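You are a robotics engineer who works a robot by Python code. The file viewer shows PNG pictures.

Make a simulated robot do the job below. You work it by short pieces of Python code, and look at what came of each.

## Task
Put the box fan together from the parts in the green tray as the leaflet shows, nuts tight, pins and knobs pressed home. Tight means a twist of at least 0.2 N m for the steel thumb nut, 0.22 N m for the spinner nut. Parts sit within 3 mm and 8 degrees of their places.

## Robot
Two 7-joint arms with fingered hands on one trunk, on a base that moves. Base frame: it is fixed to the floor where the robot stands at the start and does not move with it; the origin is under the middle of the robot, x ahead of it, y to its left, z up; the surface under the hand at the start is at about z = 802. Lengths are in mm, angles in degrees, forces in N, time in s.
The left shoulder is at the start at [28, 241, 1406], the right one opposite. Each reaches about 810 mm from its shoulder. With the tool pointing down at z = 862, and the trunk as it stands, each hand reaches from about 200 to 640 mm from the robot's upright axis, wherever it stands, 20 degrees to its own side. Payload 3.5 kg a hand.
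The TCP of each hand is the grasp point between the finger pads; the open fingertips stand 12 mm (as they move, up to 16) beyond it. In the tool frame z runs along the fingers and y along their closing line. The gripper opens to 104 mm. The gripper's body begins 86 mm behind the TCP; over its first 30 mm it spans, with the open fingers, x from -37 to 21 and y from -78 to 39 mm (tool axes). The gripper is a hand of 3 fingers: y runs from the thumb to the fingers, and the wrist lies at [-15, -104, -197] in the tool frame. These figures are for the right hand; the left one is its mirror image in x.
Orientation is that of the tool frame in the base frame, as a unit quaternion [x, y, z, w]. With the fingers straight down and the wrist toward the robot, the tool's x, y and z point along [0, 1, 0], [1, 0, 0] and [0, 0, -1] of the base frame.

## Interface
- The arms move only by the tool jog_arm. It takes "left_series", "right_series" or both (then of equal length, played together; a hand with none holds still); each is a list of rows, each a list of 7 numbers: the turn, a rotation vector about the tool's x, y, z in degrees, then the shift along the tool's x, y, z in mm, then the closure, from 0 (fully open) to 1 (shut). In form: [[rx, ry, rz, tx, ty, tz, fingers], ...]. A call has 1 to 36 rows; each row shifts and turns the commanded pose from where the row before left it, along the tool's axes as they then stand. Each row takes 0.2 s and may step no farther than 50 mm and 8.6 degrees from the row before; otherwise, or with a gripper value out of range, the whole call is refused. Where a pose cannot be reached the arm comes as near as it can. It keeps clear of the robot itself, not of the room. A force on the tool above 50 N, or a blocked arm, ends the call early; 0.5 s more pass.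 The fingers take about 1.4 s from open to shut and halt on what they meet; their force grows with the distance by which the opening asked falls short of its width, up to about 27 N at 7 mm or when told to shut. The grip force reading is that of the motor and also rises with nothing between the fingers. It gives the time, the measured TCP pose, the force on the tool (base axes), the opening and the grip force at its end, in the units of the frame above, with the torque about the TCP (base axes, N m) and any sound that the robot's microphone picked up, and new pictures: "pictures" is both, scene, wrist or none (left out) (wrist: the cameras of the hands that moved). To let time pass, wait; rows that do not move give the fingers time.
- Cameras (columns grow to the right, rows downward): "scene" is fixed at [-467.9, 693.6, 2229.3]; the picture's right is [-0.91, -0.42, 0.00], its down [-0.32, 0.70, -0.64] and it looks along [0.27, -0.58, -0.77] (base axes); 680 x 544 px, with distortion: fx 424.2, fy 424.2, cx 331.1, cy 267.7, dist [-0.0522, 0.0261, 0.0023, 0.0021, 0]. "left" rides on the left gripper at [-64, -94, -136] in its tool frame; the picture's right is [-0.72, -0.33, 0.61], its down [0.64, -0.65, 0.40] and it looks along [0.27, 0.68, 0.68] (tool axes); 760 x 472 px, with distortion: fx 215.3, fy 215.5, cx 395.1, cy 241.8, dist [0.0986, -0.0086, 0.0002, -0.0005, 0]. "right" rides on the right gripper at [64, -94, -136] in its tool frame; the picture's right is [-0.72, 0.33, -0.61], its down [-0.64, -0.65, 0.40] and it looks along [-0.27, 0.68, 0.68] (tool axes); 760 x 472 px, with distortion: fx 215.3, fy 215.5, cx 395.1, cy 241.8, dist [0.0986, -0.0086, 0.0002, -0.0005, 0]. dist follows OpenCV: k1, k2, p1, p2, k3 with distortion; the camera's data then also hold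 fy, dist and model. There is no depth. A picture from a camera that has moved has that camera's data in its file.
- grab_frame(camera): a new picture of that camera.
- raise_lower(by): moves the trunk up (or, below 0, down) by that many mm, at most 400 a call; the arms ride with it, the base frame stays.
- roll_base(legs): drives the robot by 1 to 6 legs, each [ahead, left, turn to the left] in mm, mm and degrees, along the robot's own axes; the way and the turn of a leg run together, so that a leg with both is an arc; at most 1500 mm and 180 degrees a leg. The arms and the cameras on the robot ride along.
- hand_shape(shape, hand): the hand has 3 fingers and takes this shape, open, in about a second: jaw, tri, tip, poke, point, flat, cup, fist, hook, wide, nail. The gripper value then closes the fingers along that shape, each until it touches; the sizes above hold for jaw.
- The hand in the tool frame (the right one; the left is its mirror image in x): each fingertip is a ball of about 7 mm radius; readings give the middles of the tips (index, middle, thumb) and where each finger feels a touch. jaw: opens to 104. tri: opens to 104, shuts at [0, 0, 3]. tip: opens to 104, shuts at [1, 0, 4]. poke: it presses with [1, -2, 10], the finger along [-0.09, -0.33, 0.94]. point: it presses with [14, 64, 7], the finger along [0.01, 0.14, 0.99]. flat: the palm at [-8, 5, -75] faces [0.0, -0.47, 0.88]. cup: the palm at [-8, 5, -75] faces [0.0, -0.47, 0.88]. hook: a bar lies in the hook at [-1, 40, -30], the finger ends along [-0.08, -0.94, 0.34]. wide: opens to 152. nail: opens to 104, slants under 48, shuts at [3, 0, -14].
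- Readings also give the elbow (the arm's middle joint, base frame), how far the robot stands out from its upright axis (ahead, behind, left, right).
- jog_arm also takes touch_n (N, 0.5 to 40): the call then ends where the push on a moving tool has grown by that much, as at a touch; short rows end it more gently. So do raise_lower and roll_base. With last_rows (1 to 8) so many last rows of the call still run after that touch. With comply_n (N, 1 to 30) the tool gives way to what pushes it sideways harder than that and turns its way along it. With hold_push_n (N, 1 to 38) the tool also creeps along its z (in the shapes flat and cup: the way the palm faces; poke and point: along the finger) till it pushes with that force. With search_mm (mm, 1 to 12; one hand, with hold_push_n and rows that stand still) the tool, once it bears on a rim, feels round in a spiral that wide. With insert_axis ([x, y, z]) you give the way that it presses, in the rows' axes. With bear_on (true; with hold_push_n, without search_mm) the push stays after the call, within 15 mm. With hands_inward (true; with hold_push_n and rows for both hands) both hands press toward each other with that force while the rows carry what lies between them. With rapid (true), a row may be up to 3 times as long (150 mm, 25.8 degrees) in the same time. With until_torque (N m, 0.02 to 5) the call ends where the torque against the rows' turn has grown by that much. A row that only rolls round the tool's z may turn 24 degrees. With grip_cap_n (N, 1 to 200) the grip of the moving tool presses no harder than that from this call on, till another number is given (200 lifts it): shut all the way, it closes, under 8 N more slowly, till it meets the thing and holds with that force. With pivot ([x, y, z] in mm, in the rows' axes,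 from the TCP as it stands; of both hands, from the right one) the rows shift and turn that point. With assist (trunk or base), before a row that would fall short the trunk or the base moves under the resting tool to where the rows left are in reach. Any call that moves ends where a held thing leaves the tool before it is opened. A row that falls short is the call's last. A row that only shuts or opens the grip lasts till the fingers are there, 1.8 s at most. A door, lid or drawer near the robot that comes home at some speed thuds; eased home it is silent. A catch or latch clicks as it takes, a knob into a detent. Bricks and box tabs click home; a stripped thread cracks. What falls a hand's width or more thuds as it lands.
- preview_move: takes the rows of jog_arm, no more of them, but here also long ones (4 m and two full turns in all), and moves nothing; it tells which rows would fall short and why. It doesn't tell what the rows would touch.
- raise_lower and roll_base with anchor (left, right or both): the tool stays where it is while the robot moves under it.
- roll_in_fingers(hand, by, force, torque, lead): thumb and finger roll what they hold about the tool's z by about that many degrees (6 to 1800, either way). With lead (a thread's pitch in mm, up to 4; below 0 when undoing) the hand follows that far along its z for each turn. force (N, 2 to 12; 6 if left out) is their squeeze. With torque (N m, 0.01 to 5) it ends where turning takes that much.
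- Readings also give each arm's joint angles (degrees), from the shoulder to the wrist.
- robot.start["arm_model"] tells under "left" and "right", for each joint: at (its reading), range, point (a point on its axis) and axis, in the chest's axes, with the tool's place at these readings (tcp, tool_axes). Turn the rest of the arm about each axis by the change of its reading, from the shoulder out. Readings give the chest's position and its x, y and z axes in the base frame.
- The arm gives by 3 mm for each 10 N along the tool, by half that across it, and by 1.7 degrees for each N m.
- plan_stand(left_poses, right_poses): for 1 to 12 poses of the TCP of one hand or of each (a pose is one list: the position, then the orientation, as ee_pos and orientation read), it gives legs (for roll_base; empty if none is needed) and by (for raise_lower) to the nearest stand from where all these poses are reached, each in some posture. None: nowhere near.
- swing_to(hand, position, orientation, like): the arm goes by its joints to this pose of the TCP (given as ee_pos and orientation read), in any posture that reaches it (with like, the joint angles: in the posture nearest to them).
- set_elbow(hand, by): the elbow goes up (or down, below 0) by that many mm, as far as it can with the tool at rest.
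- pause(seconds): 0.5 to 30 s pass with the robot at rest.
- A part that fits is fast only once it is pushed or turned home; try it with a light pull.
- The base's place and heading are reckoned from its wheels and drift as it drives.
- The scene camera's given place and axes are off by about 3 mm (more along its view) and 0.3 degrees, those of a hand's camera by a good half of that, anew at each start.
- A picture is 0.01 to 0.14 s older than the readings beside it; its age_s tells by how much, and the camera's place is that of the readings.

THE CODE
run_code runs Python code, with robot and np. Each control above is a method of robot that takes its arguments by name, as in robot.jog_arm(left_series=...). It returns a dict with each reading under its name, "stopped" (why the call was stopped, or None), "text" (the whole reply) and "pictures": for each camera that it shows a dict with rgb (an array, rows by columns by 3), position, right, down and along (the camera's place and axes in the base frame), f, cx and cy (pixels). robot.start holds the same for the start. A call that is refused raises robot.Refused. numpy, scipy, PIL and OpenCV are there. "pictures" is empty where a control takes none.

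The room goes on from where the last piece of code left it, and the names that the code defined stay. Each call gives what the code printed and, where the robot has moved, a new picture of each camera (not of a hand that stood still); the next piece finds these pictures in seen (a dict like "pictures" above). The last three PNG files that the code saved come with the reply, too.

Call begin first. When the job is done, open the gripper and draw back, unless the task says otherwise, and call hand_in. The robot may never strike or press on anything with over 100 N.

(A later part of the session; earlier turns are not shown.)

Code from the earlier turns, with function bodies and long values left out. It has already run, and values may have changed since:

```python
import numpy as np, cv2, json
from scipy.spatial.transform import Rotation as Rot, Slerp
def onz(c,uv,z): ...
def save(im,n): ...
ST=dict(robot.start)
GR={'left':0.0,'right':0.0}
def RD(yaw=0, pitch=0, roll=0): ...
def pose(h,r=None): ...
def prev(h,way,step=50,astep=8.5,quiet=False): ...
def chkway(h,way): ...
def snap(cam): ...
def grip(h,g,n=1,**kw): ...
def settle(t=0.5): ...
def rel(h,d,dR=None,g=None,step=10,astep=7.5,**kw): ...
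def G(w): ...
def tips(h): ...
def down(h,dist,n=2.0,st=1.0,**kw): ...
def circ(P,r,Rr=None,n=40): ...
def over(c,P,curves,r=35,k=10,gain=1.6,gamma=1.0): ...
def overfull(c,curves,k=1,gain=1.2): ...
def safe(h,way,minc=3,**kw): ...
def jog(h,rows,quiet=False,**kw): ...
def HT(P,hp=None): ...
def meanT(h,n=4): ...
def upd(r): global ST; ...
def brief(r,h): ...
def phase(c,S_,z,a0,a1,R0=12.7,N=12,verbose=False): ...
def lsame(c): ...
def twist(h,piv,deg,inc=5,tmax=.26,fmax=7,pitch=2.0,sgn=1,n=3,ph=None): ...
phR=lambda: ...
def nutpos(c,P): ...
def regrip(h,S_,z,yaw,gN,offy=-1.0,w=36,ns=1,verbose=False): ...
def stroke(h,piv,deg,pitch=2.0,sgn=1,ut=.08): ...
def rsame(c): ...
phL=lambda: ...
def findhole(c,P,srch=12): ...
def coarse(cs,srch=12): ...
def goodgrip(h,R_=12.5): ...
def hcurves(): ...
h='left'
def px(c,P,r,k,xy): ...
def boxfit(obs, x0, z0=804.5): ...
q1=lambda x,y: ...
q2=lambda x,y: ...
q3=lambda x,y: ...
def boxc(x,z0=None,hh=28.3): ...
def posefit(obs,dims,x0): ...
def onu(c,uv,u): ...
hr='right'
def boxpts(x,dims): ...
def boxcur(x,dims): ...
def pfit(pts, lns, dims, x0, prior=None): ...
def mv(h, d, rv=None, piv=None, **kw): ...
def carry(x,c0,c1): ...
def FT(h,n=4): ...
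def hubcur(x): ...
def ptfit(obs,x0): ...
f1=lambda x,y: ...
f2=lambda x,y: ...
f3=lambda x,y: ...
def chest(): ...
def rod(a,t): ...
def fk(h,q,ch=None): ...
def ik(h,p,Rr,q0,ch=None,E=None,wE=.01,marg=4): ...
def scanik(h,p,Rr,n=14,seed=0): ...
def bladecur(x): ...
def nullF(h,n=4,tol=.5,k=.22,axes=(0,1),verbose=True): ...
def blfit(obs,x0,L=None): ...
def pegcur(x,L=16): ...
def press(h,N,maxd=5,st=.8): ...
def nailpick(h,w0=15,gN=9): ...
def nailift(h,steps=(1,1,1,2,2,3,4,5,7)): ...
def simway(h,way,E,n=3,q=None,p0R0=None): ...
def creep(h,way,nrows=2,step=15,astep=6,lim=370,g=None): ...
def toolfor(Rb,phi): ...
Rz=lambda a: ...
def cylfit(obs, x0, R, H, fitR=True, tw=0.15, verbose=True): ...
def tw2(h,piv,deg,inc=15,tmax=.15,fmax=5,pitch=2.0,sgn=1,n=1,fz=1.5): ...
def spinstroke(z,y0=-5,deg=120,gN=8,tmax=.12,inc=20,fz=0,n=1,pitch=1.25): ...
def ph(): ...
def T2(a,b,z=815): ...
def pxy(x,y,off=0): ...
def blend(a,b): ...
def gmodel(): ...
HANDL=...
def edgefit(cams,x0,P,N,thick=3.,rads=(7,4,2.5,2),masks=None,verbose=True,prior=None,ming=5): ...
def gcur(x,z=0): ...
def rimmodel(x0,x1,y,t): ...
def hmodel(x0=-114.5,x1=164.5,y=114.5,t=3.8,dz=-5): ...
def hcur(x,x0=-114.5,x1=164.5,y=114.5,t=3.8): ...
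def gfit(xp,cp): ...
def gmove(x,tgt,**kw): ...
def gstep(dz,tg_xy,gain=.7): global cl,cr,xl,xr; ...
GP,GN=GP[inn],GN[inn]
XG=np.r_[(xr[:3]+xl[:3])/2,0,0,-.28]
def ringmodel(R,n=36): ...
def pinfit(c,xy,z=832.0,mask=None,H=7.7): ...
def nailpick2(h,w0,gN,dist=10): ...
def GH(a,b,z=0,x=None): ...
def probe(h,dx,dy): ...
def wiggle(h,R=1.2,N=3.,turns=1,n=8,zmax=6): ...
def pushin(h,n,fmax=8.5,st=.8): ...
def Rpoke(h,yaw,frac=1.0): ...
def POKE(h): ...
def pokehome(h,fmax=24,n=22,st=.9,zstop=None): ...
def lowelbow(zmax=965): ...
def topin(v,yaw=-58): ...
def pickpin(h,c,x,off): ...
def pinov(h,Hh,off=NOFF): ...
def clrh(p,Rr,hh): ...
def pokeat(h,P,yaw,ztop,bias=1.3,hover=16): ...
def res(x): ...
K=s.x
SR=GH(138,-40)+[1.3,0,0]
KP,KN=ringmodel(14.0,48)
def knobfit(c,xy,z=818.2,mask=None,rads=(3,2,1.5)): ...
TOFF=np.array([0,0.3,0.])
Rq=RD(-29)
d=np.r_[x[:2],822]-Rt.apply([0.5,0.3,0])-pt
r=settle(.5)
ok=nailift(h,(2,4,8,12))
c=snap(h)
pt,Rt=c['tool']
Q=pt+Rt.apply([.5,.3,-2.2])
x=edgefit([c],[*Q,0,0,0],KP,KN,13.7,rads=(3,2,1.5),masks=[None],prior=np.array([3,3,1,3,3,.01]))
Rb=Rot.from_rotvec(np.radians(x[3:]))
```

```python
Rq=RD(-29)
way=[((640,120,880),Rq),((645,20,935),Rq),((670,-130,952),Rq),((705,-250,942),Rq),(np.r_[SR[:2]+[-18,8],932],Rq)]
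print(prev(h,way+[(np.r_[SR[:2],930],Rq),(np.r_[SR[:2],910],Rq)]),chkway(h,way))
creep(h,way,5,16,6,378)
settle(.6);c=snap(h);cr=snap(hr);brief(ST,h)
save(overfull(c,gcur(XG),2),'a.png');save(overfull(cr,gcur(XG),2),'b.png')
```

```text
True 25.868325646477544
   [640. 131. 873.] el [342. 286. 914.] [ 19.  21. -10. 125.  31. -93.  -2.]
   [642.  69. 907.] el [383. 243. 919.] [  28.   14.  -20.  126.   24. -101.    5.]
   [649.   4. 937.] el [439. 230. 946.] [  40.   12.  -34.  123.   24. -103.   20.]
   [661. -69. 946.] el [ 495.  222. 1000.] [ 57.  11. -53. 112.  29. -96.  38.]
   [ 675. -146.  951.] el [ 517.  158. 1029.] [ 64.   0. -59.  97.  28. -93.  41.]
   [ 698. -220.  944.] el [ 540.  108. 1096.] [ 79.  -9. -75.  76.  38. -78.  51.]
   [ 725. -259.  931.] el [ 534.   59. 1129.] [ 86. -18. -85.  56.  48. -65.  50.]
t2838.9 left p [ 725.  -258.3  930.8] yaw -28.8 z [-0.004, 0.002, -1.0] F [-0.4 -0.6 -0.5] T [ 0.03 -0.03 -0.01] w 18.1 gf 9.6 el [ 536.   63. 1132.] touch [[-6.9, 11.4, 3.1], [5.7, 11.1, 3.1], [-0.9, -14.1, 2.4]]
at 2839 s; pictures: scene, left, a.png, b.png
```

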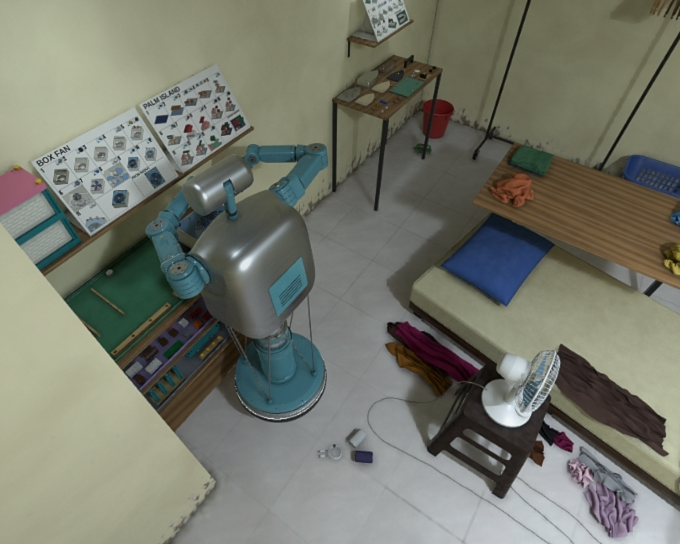

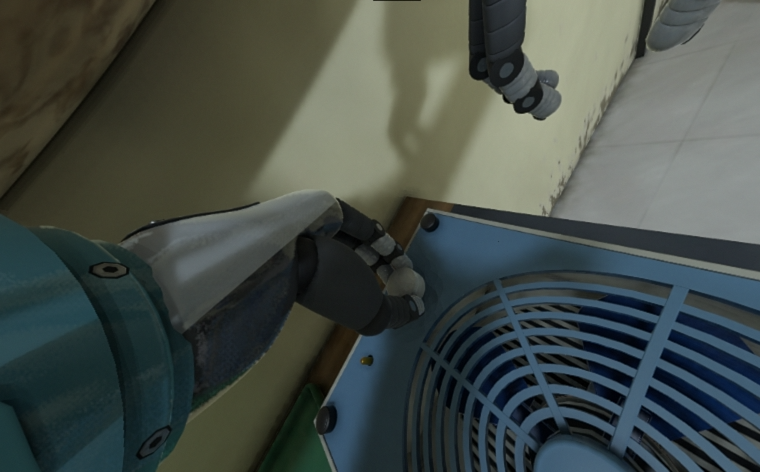

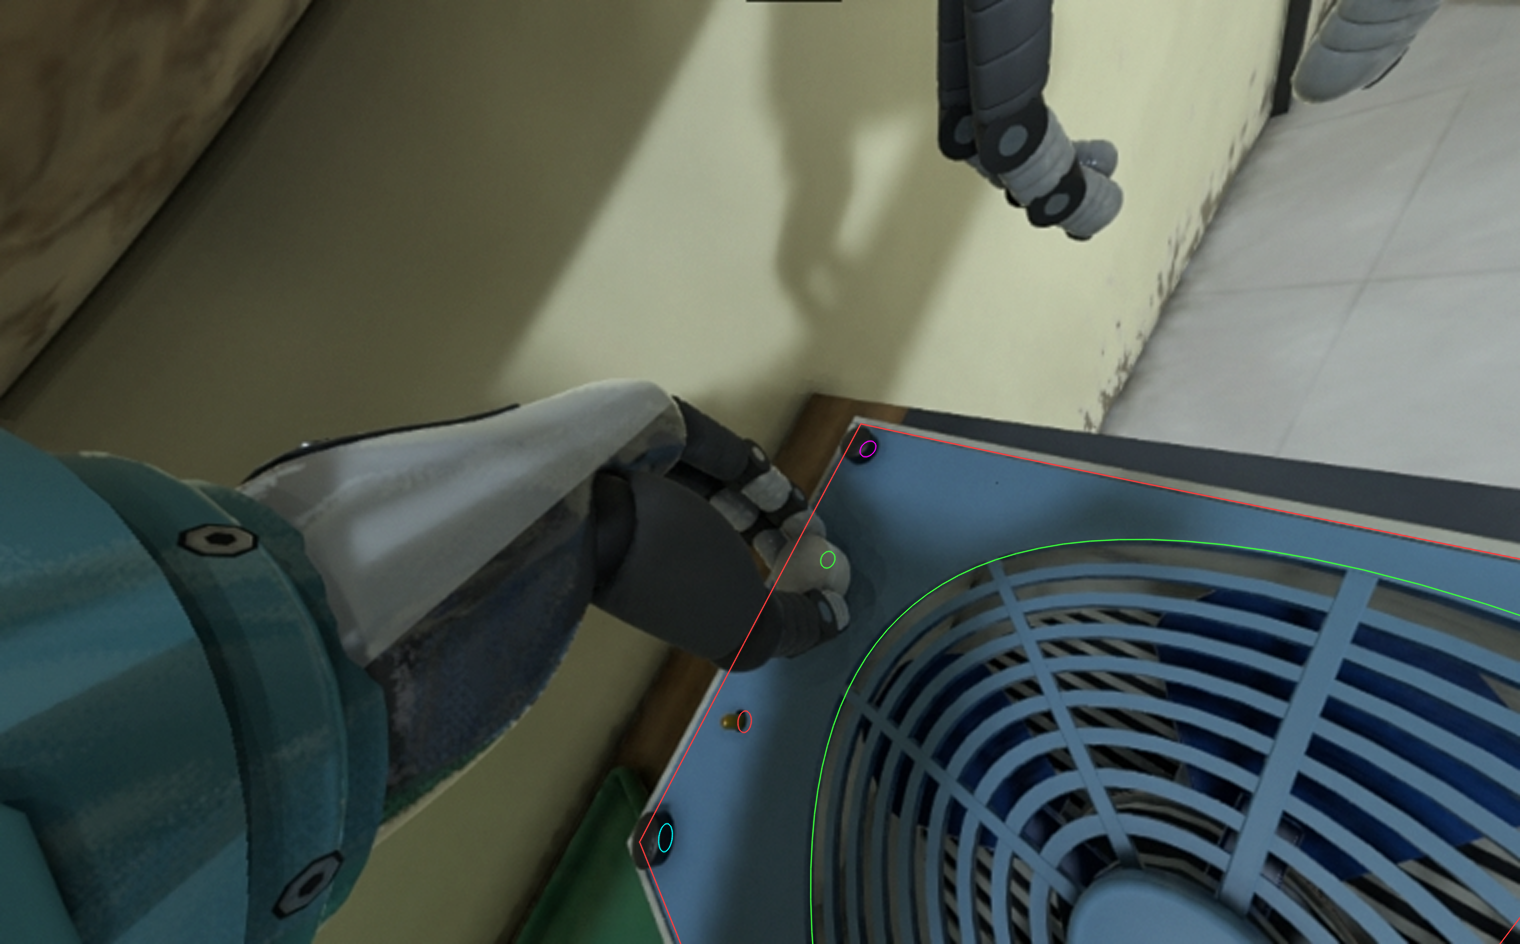

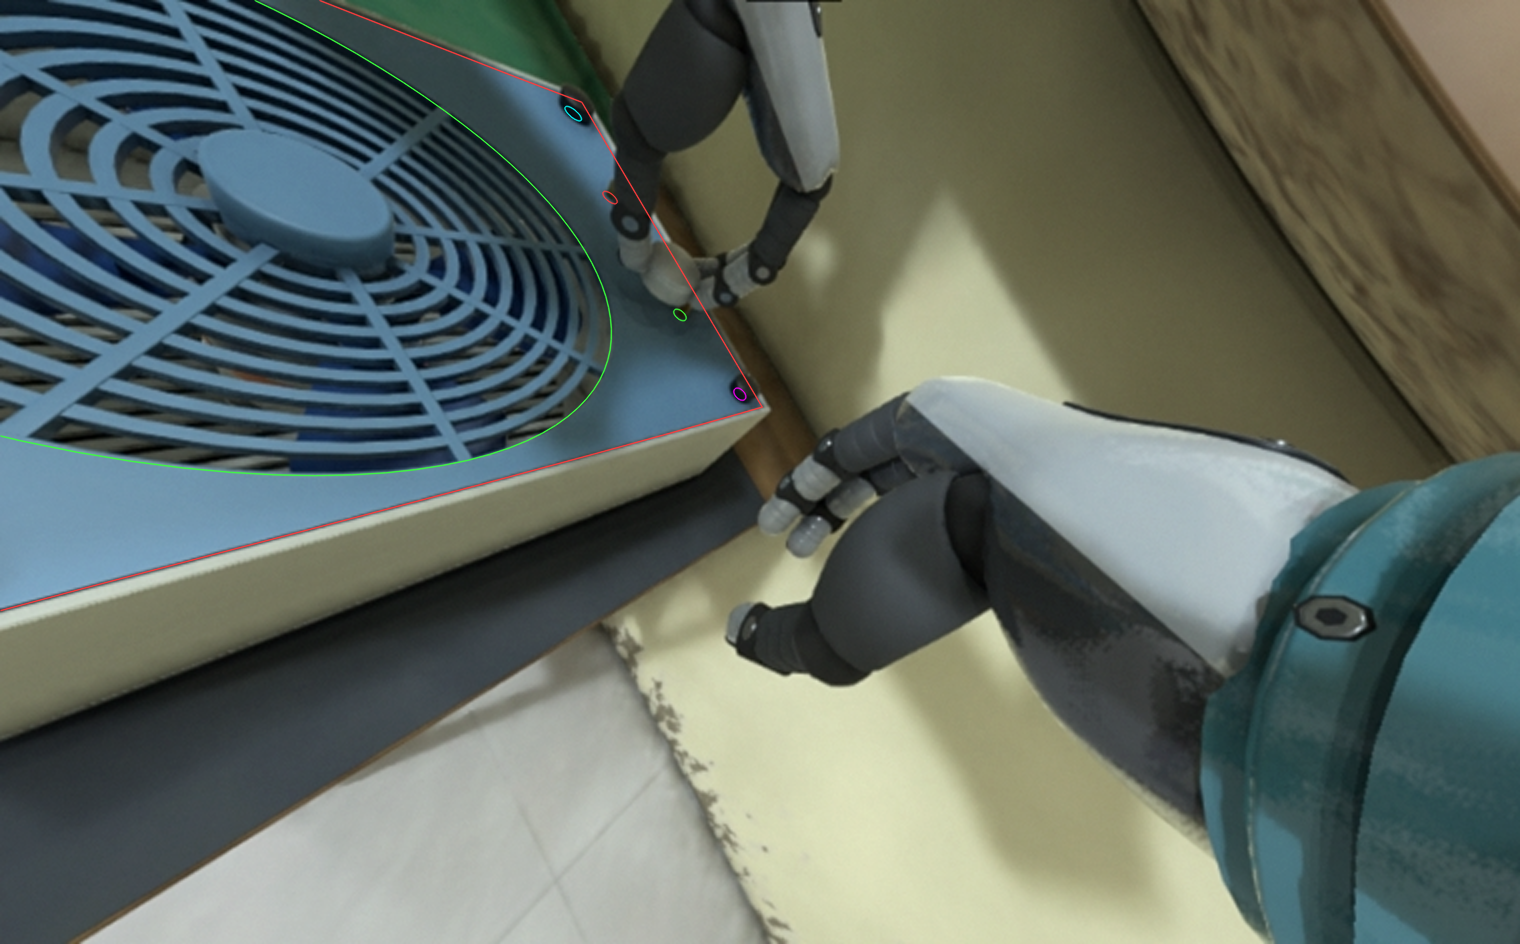

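```python
pr=np.array([5,5,.5,.1,.1,2])
XL=edgefit([c],XG,GP,GN,None,rads=(5,3,2,1.5),masks=[HANDL],prior=pr)
XR=edgefit([cr],XG,GP,GN,None,rads=(5,3,2,1.5),masks=[None],prior=pr)
print(GH(138,-40,0,XL),GH(138,-40,0,XR))
pt,Rt=c['tool'];Q=pt+Rt.apply([0,-.5,-1.8])
def kov(c_,Q,Rb=Rot.identity(),S=None,r=30,k=12,gain=2.2):
    cv=[circ(Q,14,Rb),circ(Q-Rb.apply([0,0,13.7]),14,Rb)]
    if S is not None: cv+=[circ(S,4),circ(S+[0,0,5.5],3)]
    return over(c_,Q-[0,0,8],cv,r,k,gain)
save(np.hstack([kov(c,Q,S=GH(138,-40,0,XL)),kov(cr,Q,S=GH(138,-40,0,XR),r=20,k=18)]),'a.png')
save(np.hstack([over(c,Q-[0,0,8],[],30,12,2.2),over(cr,Q-[0,0,8],[],20,18,2.2)]),'b.png')
ims=[over(c,GH(138,40,4,XL),[circ(GH(138,40,0,XL),4),circ(GH(138,40,5.5,XL),3)],18,18,2),over(c,GH(148,-98,4,XL),[circ(GH(148,-98,0,XL),8.5),circ(GH(148,-98,7.7,XL),8.5)],18,18,2)]
save(np.hstack(ims),'c.png')
```

```text
fit [ 602.69 -222.81  897.6 ] rot [ 0.01  0.01 -0.26] n [41] med 0.13
fit [ 602.88 -224.66  900.82] rot [ 0.   -0.1  -0.35] n [97] med 0.18
[ 740.5  -263.44  897.56] [ 740.63 -265.51  901.05]
at 2839 s; pictures: a.png, b.png, c.png
```

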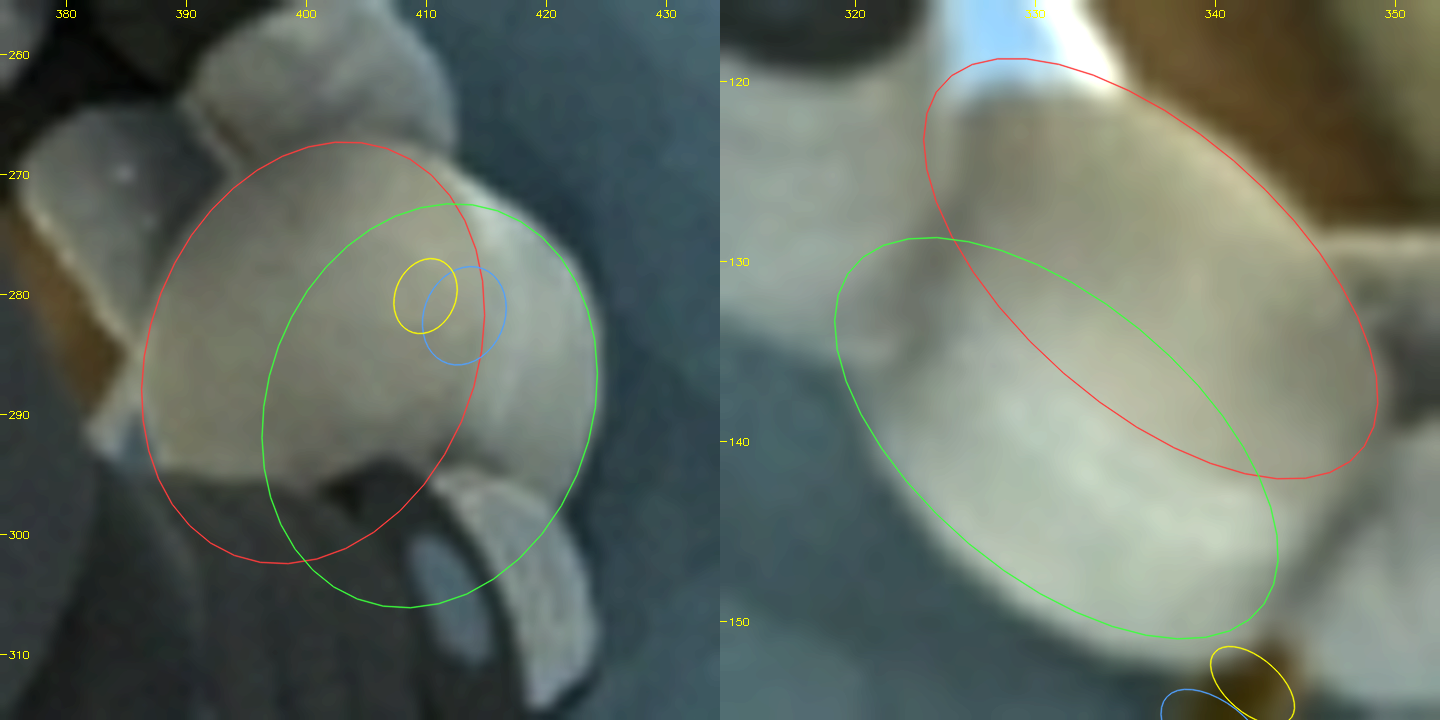

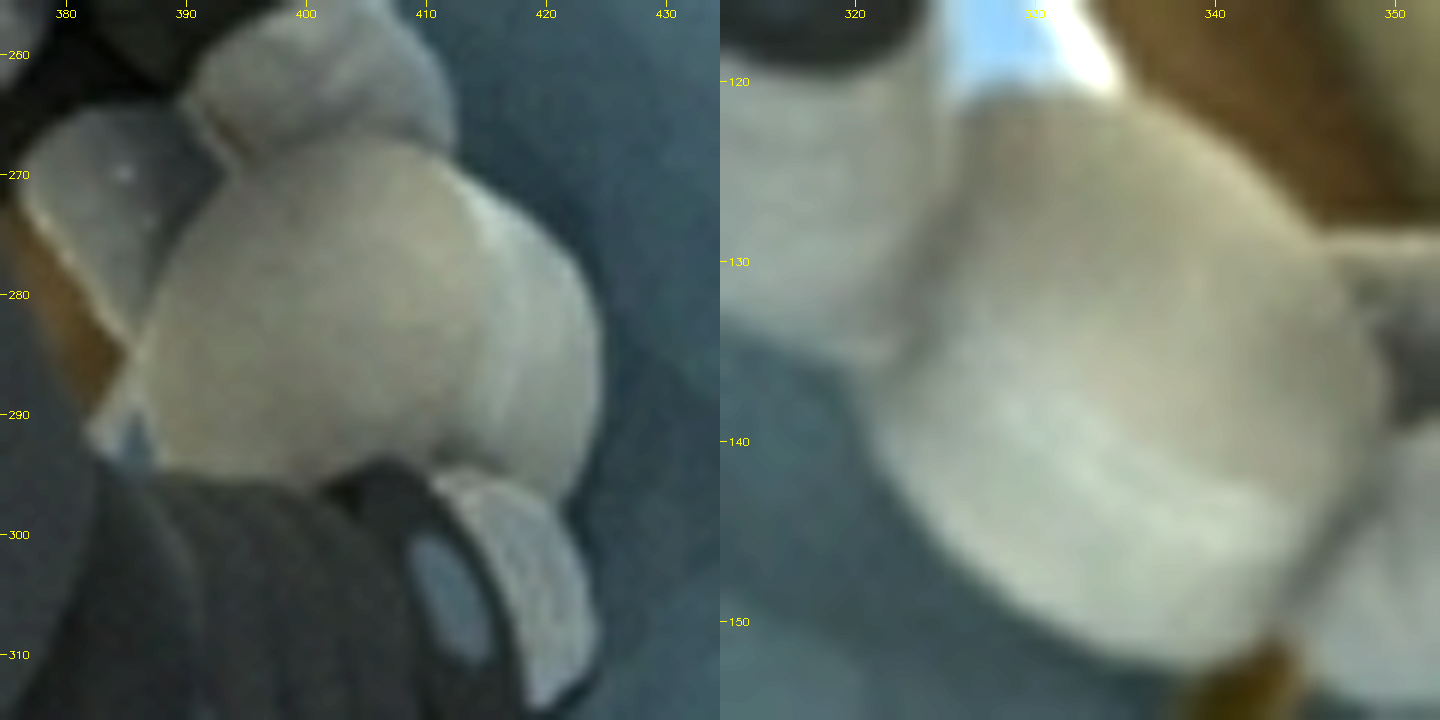

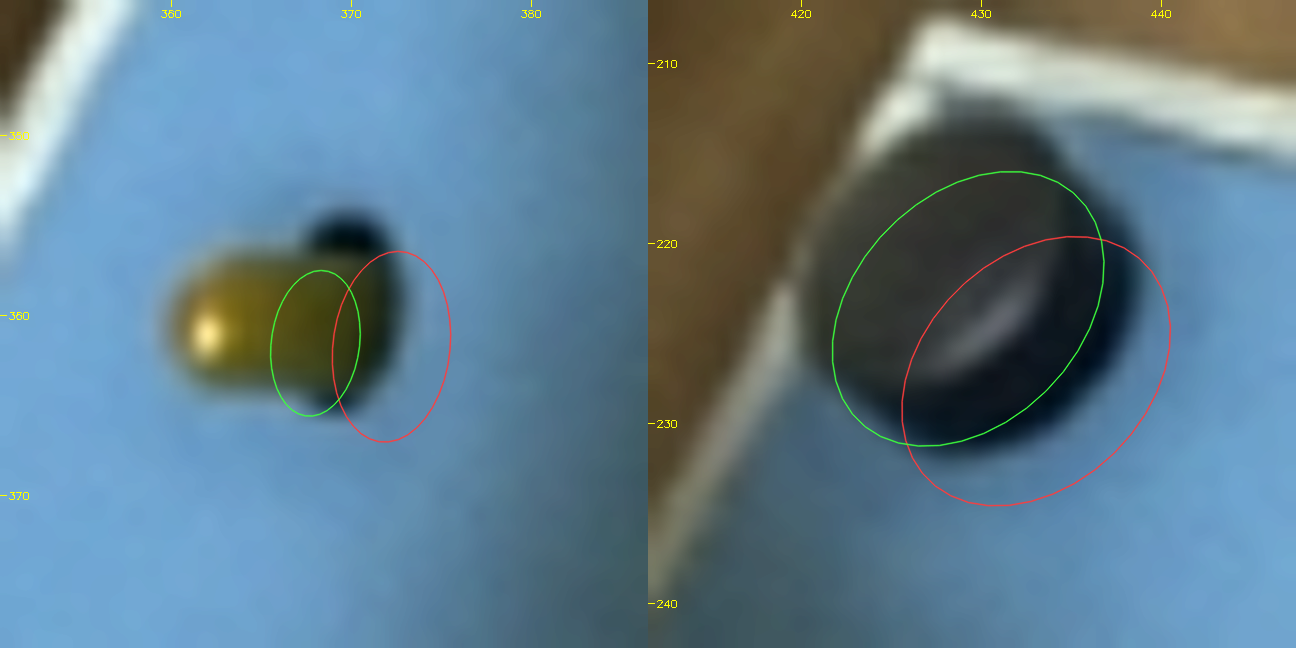

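```python
a=onz(c,(369.5,360.0),901.2);b=onz(c,(431.3,224.6),901.2);print(a,GH(138,40,0,XR),b,GH(148,-98,0,XR))
eL=((a-GH(138,40,0,XR))*.4+(b-GH(148,-98,0,XR))*.6);print('left cam offset',eL)
xk=edgefit([cr],[*Q,0,0,0],KP,KN,13.7,rads=(3,2,1.5),masks=[None],prior=np.array([3,3,.7,3,3,.01]))
xk2=edgefit([c,cr],[*Q,0,0,0],KP,KN,13.7,rads=(3,2,1.5),masks=[None,None],prior=np.array([3,3,2,4,4,.01]))
print(Q)
for xx in (xk,xk2):
    Rb=Rot.from_rotvec(np.radians(xx[3:]));print('bottom',xx[:3]-Rb.apply([0,0,13.7]),Rt.inv().apply(xx[:3]-Rb.apply([0,0,13.7])-pt))
save(np.hstack([kov(c,xk2[:3],Rb),kov(cr,xk2[:3],Rb,r=20,k=18)]),'a.png')
```

```text
[ 741.59 -184.36  901.2 ] [ 741.12 -185.51  901.06] [ 750.49 -322.36  901.2 ] [ 750.27 -323.57  901.07]
left cam offset [0.32 1.19 0.14]
fit [ 723.66 -260.19  932.88] rot [ 6.78 -2.78 -0.  ] n [46] med 0.17
fit [ 724.07 -258.69  931.86] rot [ 1.95 -4.83  0.  ] n [31, 45] med 0.21
[ 723.85 -257.78  932.87]
bottom [ 724.33 -258.58  919.29] [-0.45  0.36 11.78]
bottom [ 725.22 -258.22  918.22] [ 0.29  0.98 12.85]
at 2839 s; pictures: a.png
```

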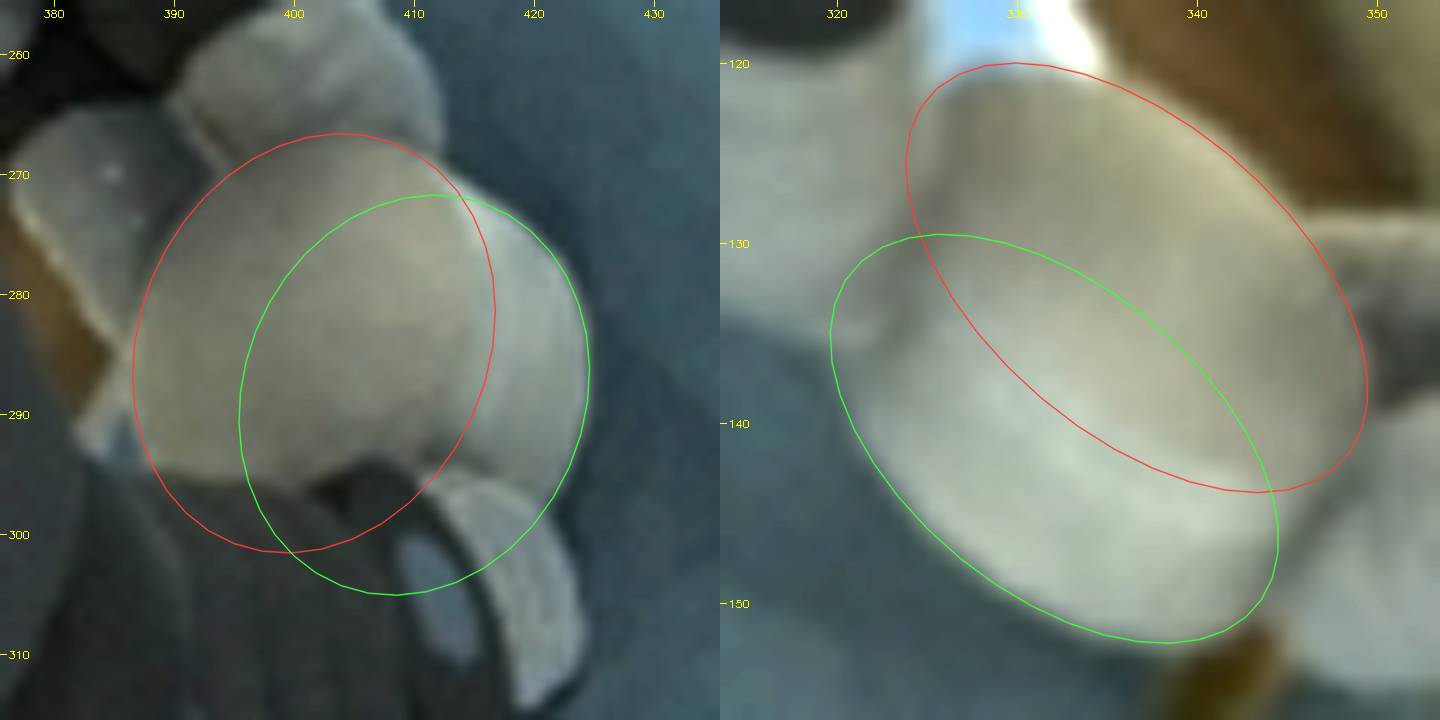

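```python
KOFF=np.array([.1,.4,12.2]);SRl=GH(138,-40,0,XR)+[.3,1.2,0]
d=np.r_[SRl[:2],915.5]-Rt.apply(KOFF)-pt;print(d)
assert chkway(h,[(pose(h)[0]+d,None)])>4
rel(h,d,step=4);settle(.6)
c=snap(h);cr=snap(hr);pt,Rt=c['tool'];B=pt+Rt.apply(KOFF);print('bottom',B,'shaft',SRl)
Q=B+[0,0,13.7]
save(np.hstack([kov(c,Q,S=SRl),kov(cr,Q-[.3,1.2,0],S=GH(138,-40,0,XR),r=20,k=18)]),'a.png')
ims=[over(c,GH(138,40,4,XR),[circ(GH(138,40,0,XR)+eL*[1,1,0],4),circ(GH(138,40,5.5,XR)+eL*[1,1,0],3)],18,18,2),over(c,GH(148,-98,4,XR),[circ(GH(148,-98,0,XR)+eL*[1,1,0],8.5),circ(GH(148,-98,7.7,XR)+eL*[1,1,0],8.5)],18,18,2)]
save(np.hstack(ims),'c.png')
```

```text
[16.3  -6.2  -3.37]
t2840.3 left p [ 738.9 -265.3  928.6] yaw -28.9 z [-0.003, 0.0, -1.0] F [ 0.7 -0.4 -0.6] T [ 0.02  0.01 -0.01] w 19.1 gf 7.3 el [ 527.   45. 1134.] touch [[-7.4, 11.8, 2.5], [6.2, 9.8, 3.3], [0.2, -14.7, 1.7]] 
bottom [ 739.62 -264.99  916.03] shaft [ 740.93 -264.31  901.05]
at 2841 s; pictures: scene, left, a.png, c.png
```

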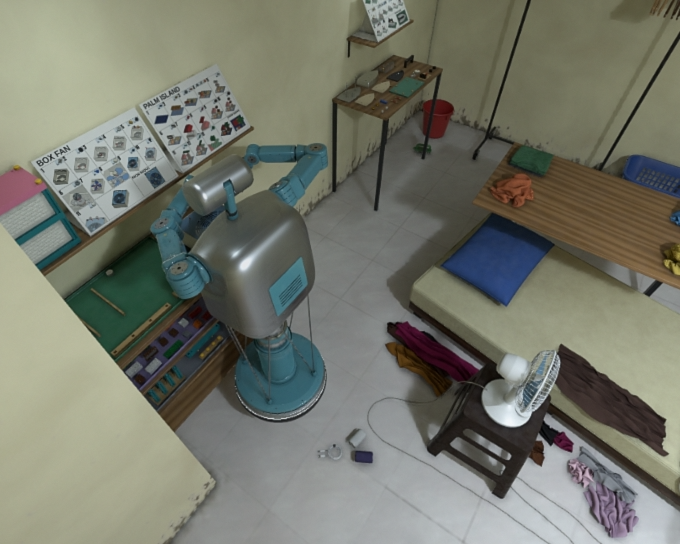

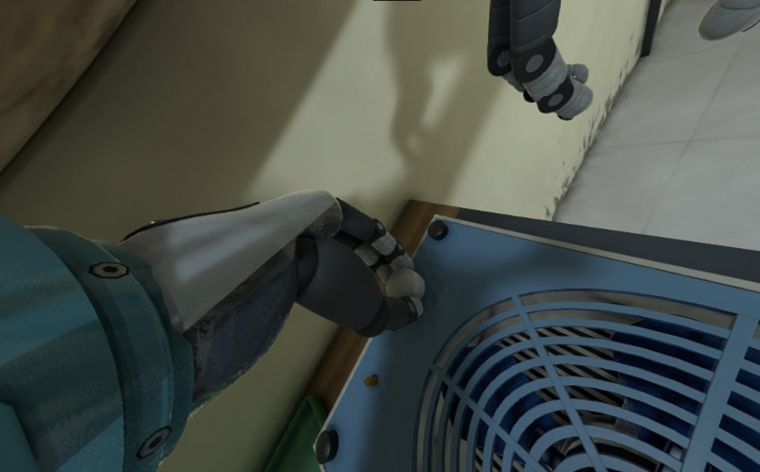

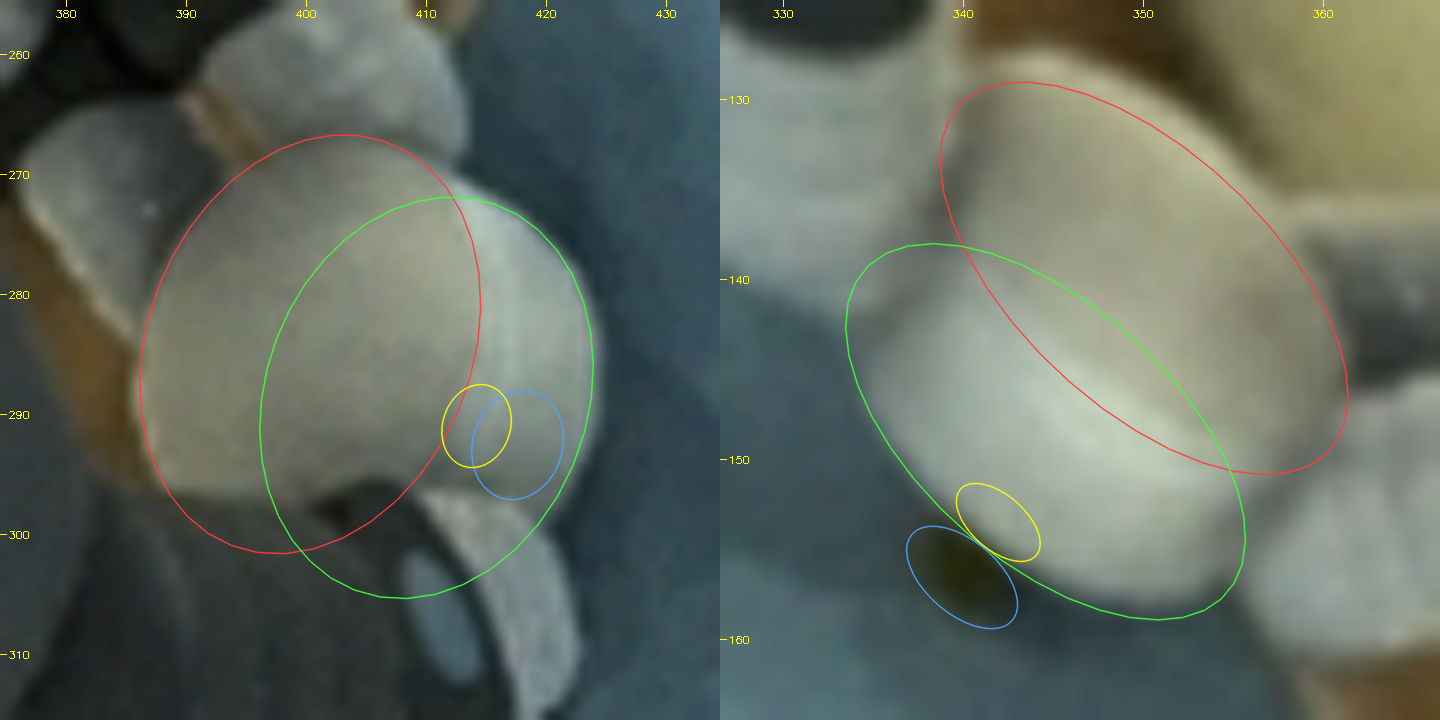

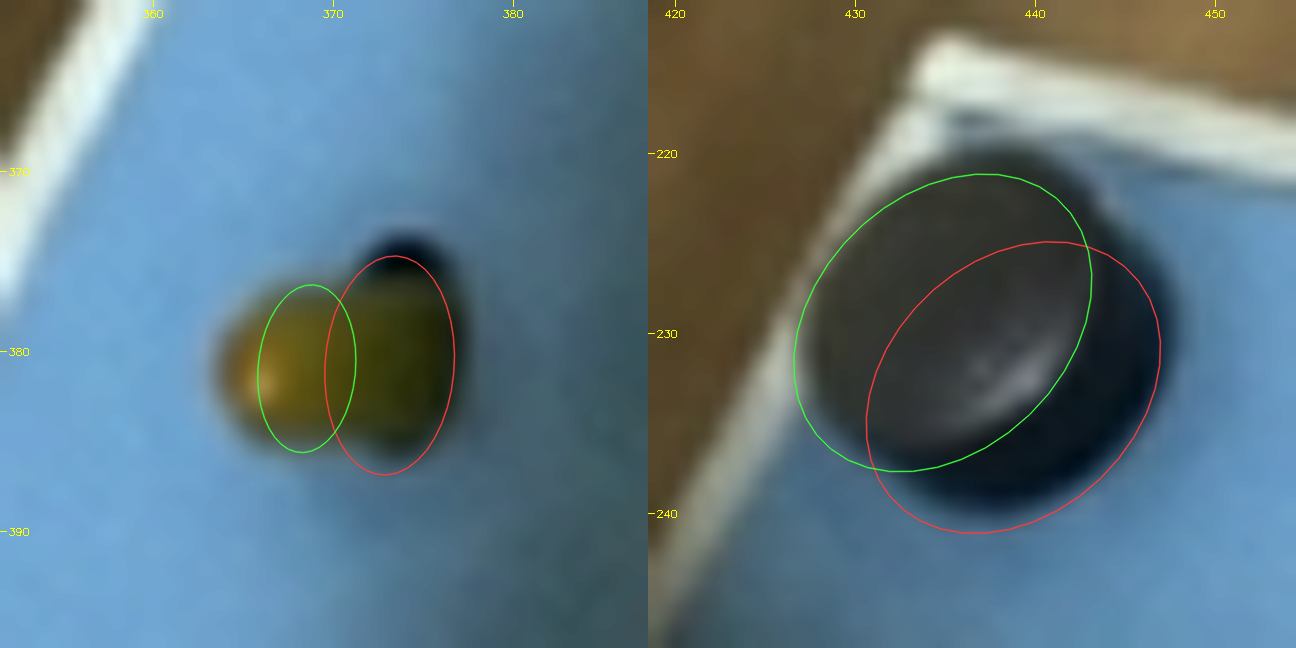

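```python
rel(h,[.8,-.2,-1],quiet=True)
down(h,14,1.8,.7)
F=pushin(h,3,fmax=2.5)
c=snap(h);cr=snap(hr);pt,Rt=c['tool'];B=pt+Rt.apply(KOFF);print('bottom',B);Q=B+[0,0,13.7]
save(np.hstack([kov(c,Q,S=SRl),kov(cr,Q,S=GH(138,-40,0,XR),r=20,k=18)]),'a.png')
```

```text
t2845.5 left p [ 740.7 -263.6  913.8] yaw -28.9 z [-0.004, -0.001, -1.0] F [-0.5 -0.5  2.1] T [-0.02  0.05  0.  ] w 20.0 gf 7.2 el [ 523.   42. 1124.] touch [[-7.4, 11.9, 3.9], [5.9, 10.6, 3.0], [-1.8, -15.4, 3.7]] 
  F [0.2 0.4 4.4] [ 740.1 -265.7  914.4] 19.2 10.3 [[-6.5, 13.3, 5.8], [6.1, 11.6, 2.7], [-0.6, -16.1, 3.9]]
bottom [ 740.63 -265.41  902.22]
at 2847 s; pictures: scene, left, a.png
```

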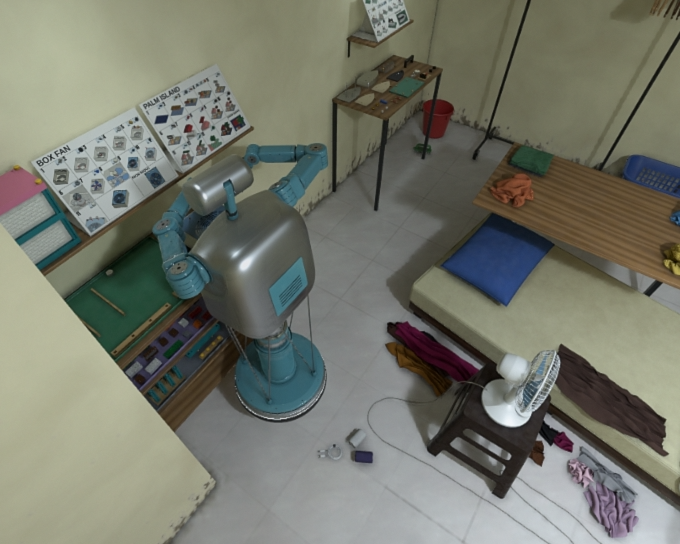

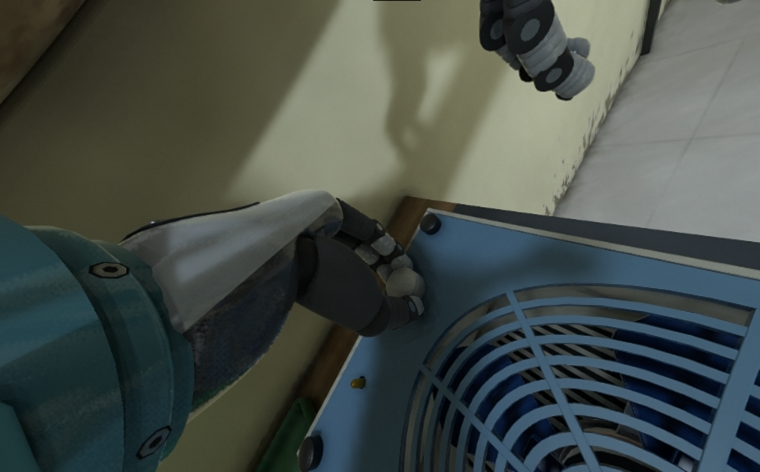

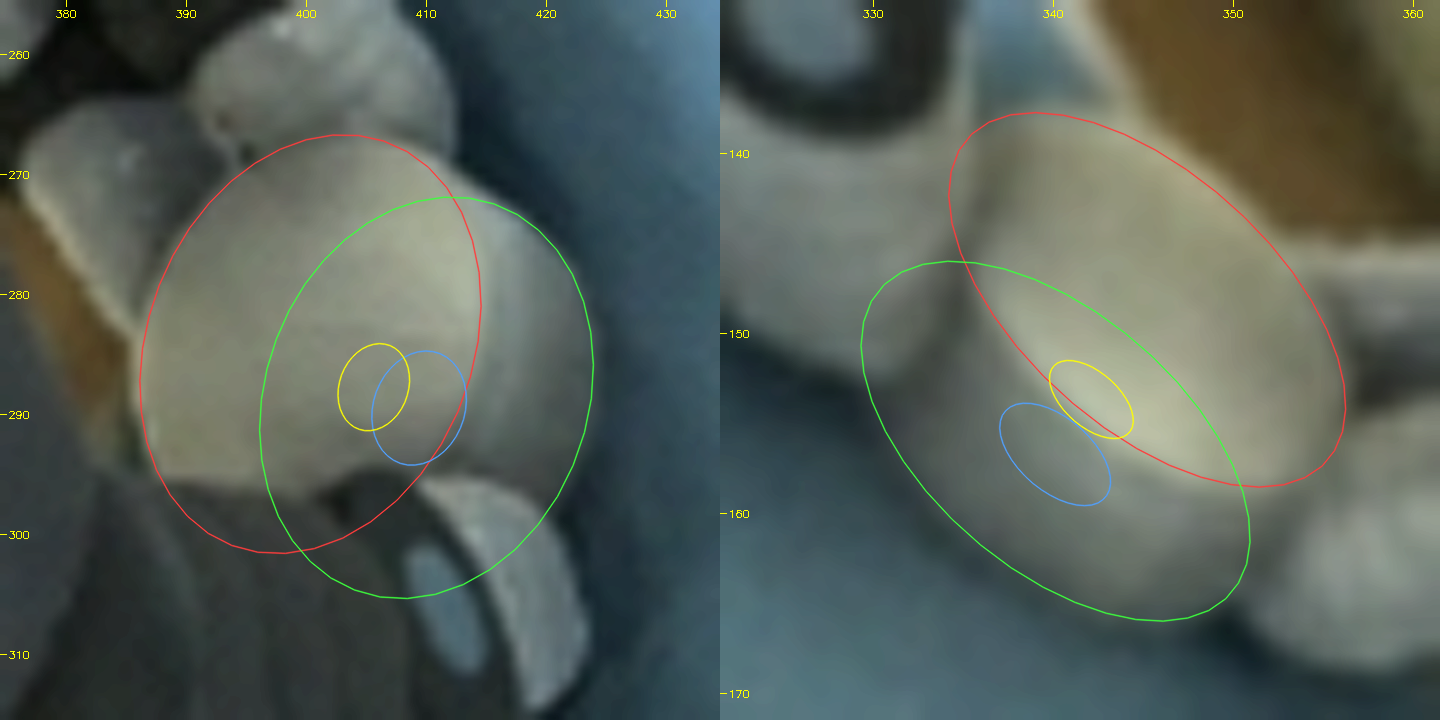

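```python
jog(h,[[0,0,0,0,0,-1.2,GR[h]]],quiet=True);r=settle(.5);brief(r,h)
grip(h,G(42),2);rel(h,[0,0,22],step=6)
p,Rr=pose(h)
safe(h,[(p+[-22,10,10],None)],step=8)
settle(.6);c=snap(h);cr=snap(hr)
S=GH(138,-40,0,XR)
xk=edgefit([cr],[S[0],S[1],916,0,0,0],KP,KN,13.7,rads=(3,2,1.5),masks=[None],prior=np.array([.3,.3,5,.01,.01,.01]))
xl=edgefit([c],[S[0],S[1],916,0,0,0],KP,KN,13.7,rads=(3,2,1.5),masks=[None],prior=np.array([.3,.3,5,.01,.01,.01]))
save(np.hstack([kov(c,xl[:3],S=S),kov(cr,xk[:3],S=S,r=20,k=18)]),'a.png')
save(np.hstack([over(c,xl[:3]-[0,0,8],[],30,12,2.2),over(cr,xk[:3]-[0,0,8],[],20,18,2.0)]),'b.png')
```

```text
t2847.4 left p [ 740.4 -265.6  914.5] yaw -28.9 z [-0.004, -0.001, -1.0] F [-0.6  0.1  2.1] T [-0.03  0.03 -0.04] w 19.1 gf 10.5 el [ 523.   43. 1125.] touch [[-7.1, 11.9, 4.6], [5.7, 11.1, 3.3], [-0.8, -14.5, 3.7]] 
t2849.4 left p [ 740.7 -265.1  914.6] yaw -28.8 z [-0.003, 0.0, -1.0] F [-0.3  0.1  1.8] T [-0.01 -0.03 -0.01] w 42.5 gf 0.1 el [ 521.   42. 1124.] touch [None, [5.8, 27.1, 11.9], None] 
t2850.5 left p [ 741.9 -264.6  934.9] yaw -28.8 z [-0.003, 0.0, -1.0] F [ 0.8 -0.4 -0.3] T [ 0.03 -0.   -0.01] w 41.4 gf 0.1 el [ 527.   45. 1140.]  
t2851.7 left p [ 720.3 -253.5  946.6] yaw -28.8 z [0.0, 0.0, -1.0] F [-0.2  0.7 -1. ] T [ 0.    0.   -0.01] w 41.2 gf 0.0 el [ 538.   70. 1148.]  
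fit [ 740.69 -265.48  916.84] rot [-0.  0.  0.] n [48] med 0.18
fit [ 741.   -264.97  916.32] rot [ 0. -0. -0.] n [46] med 0.15
at 2852 s; pictures: scene, left, a.png, b.png
```

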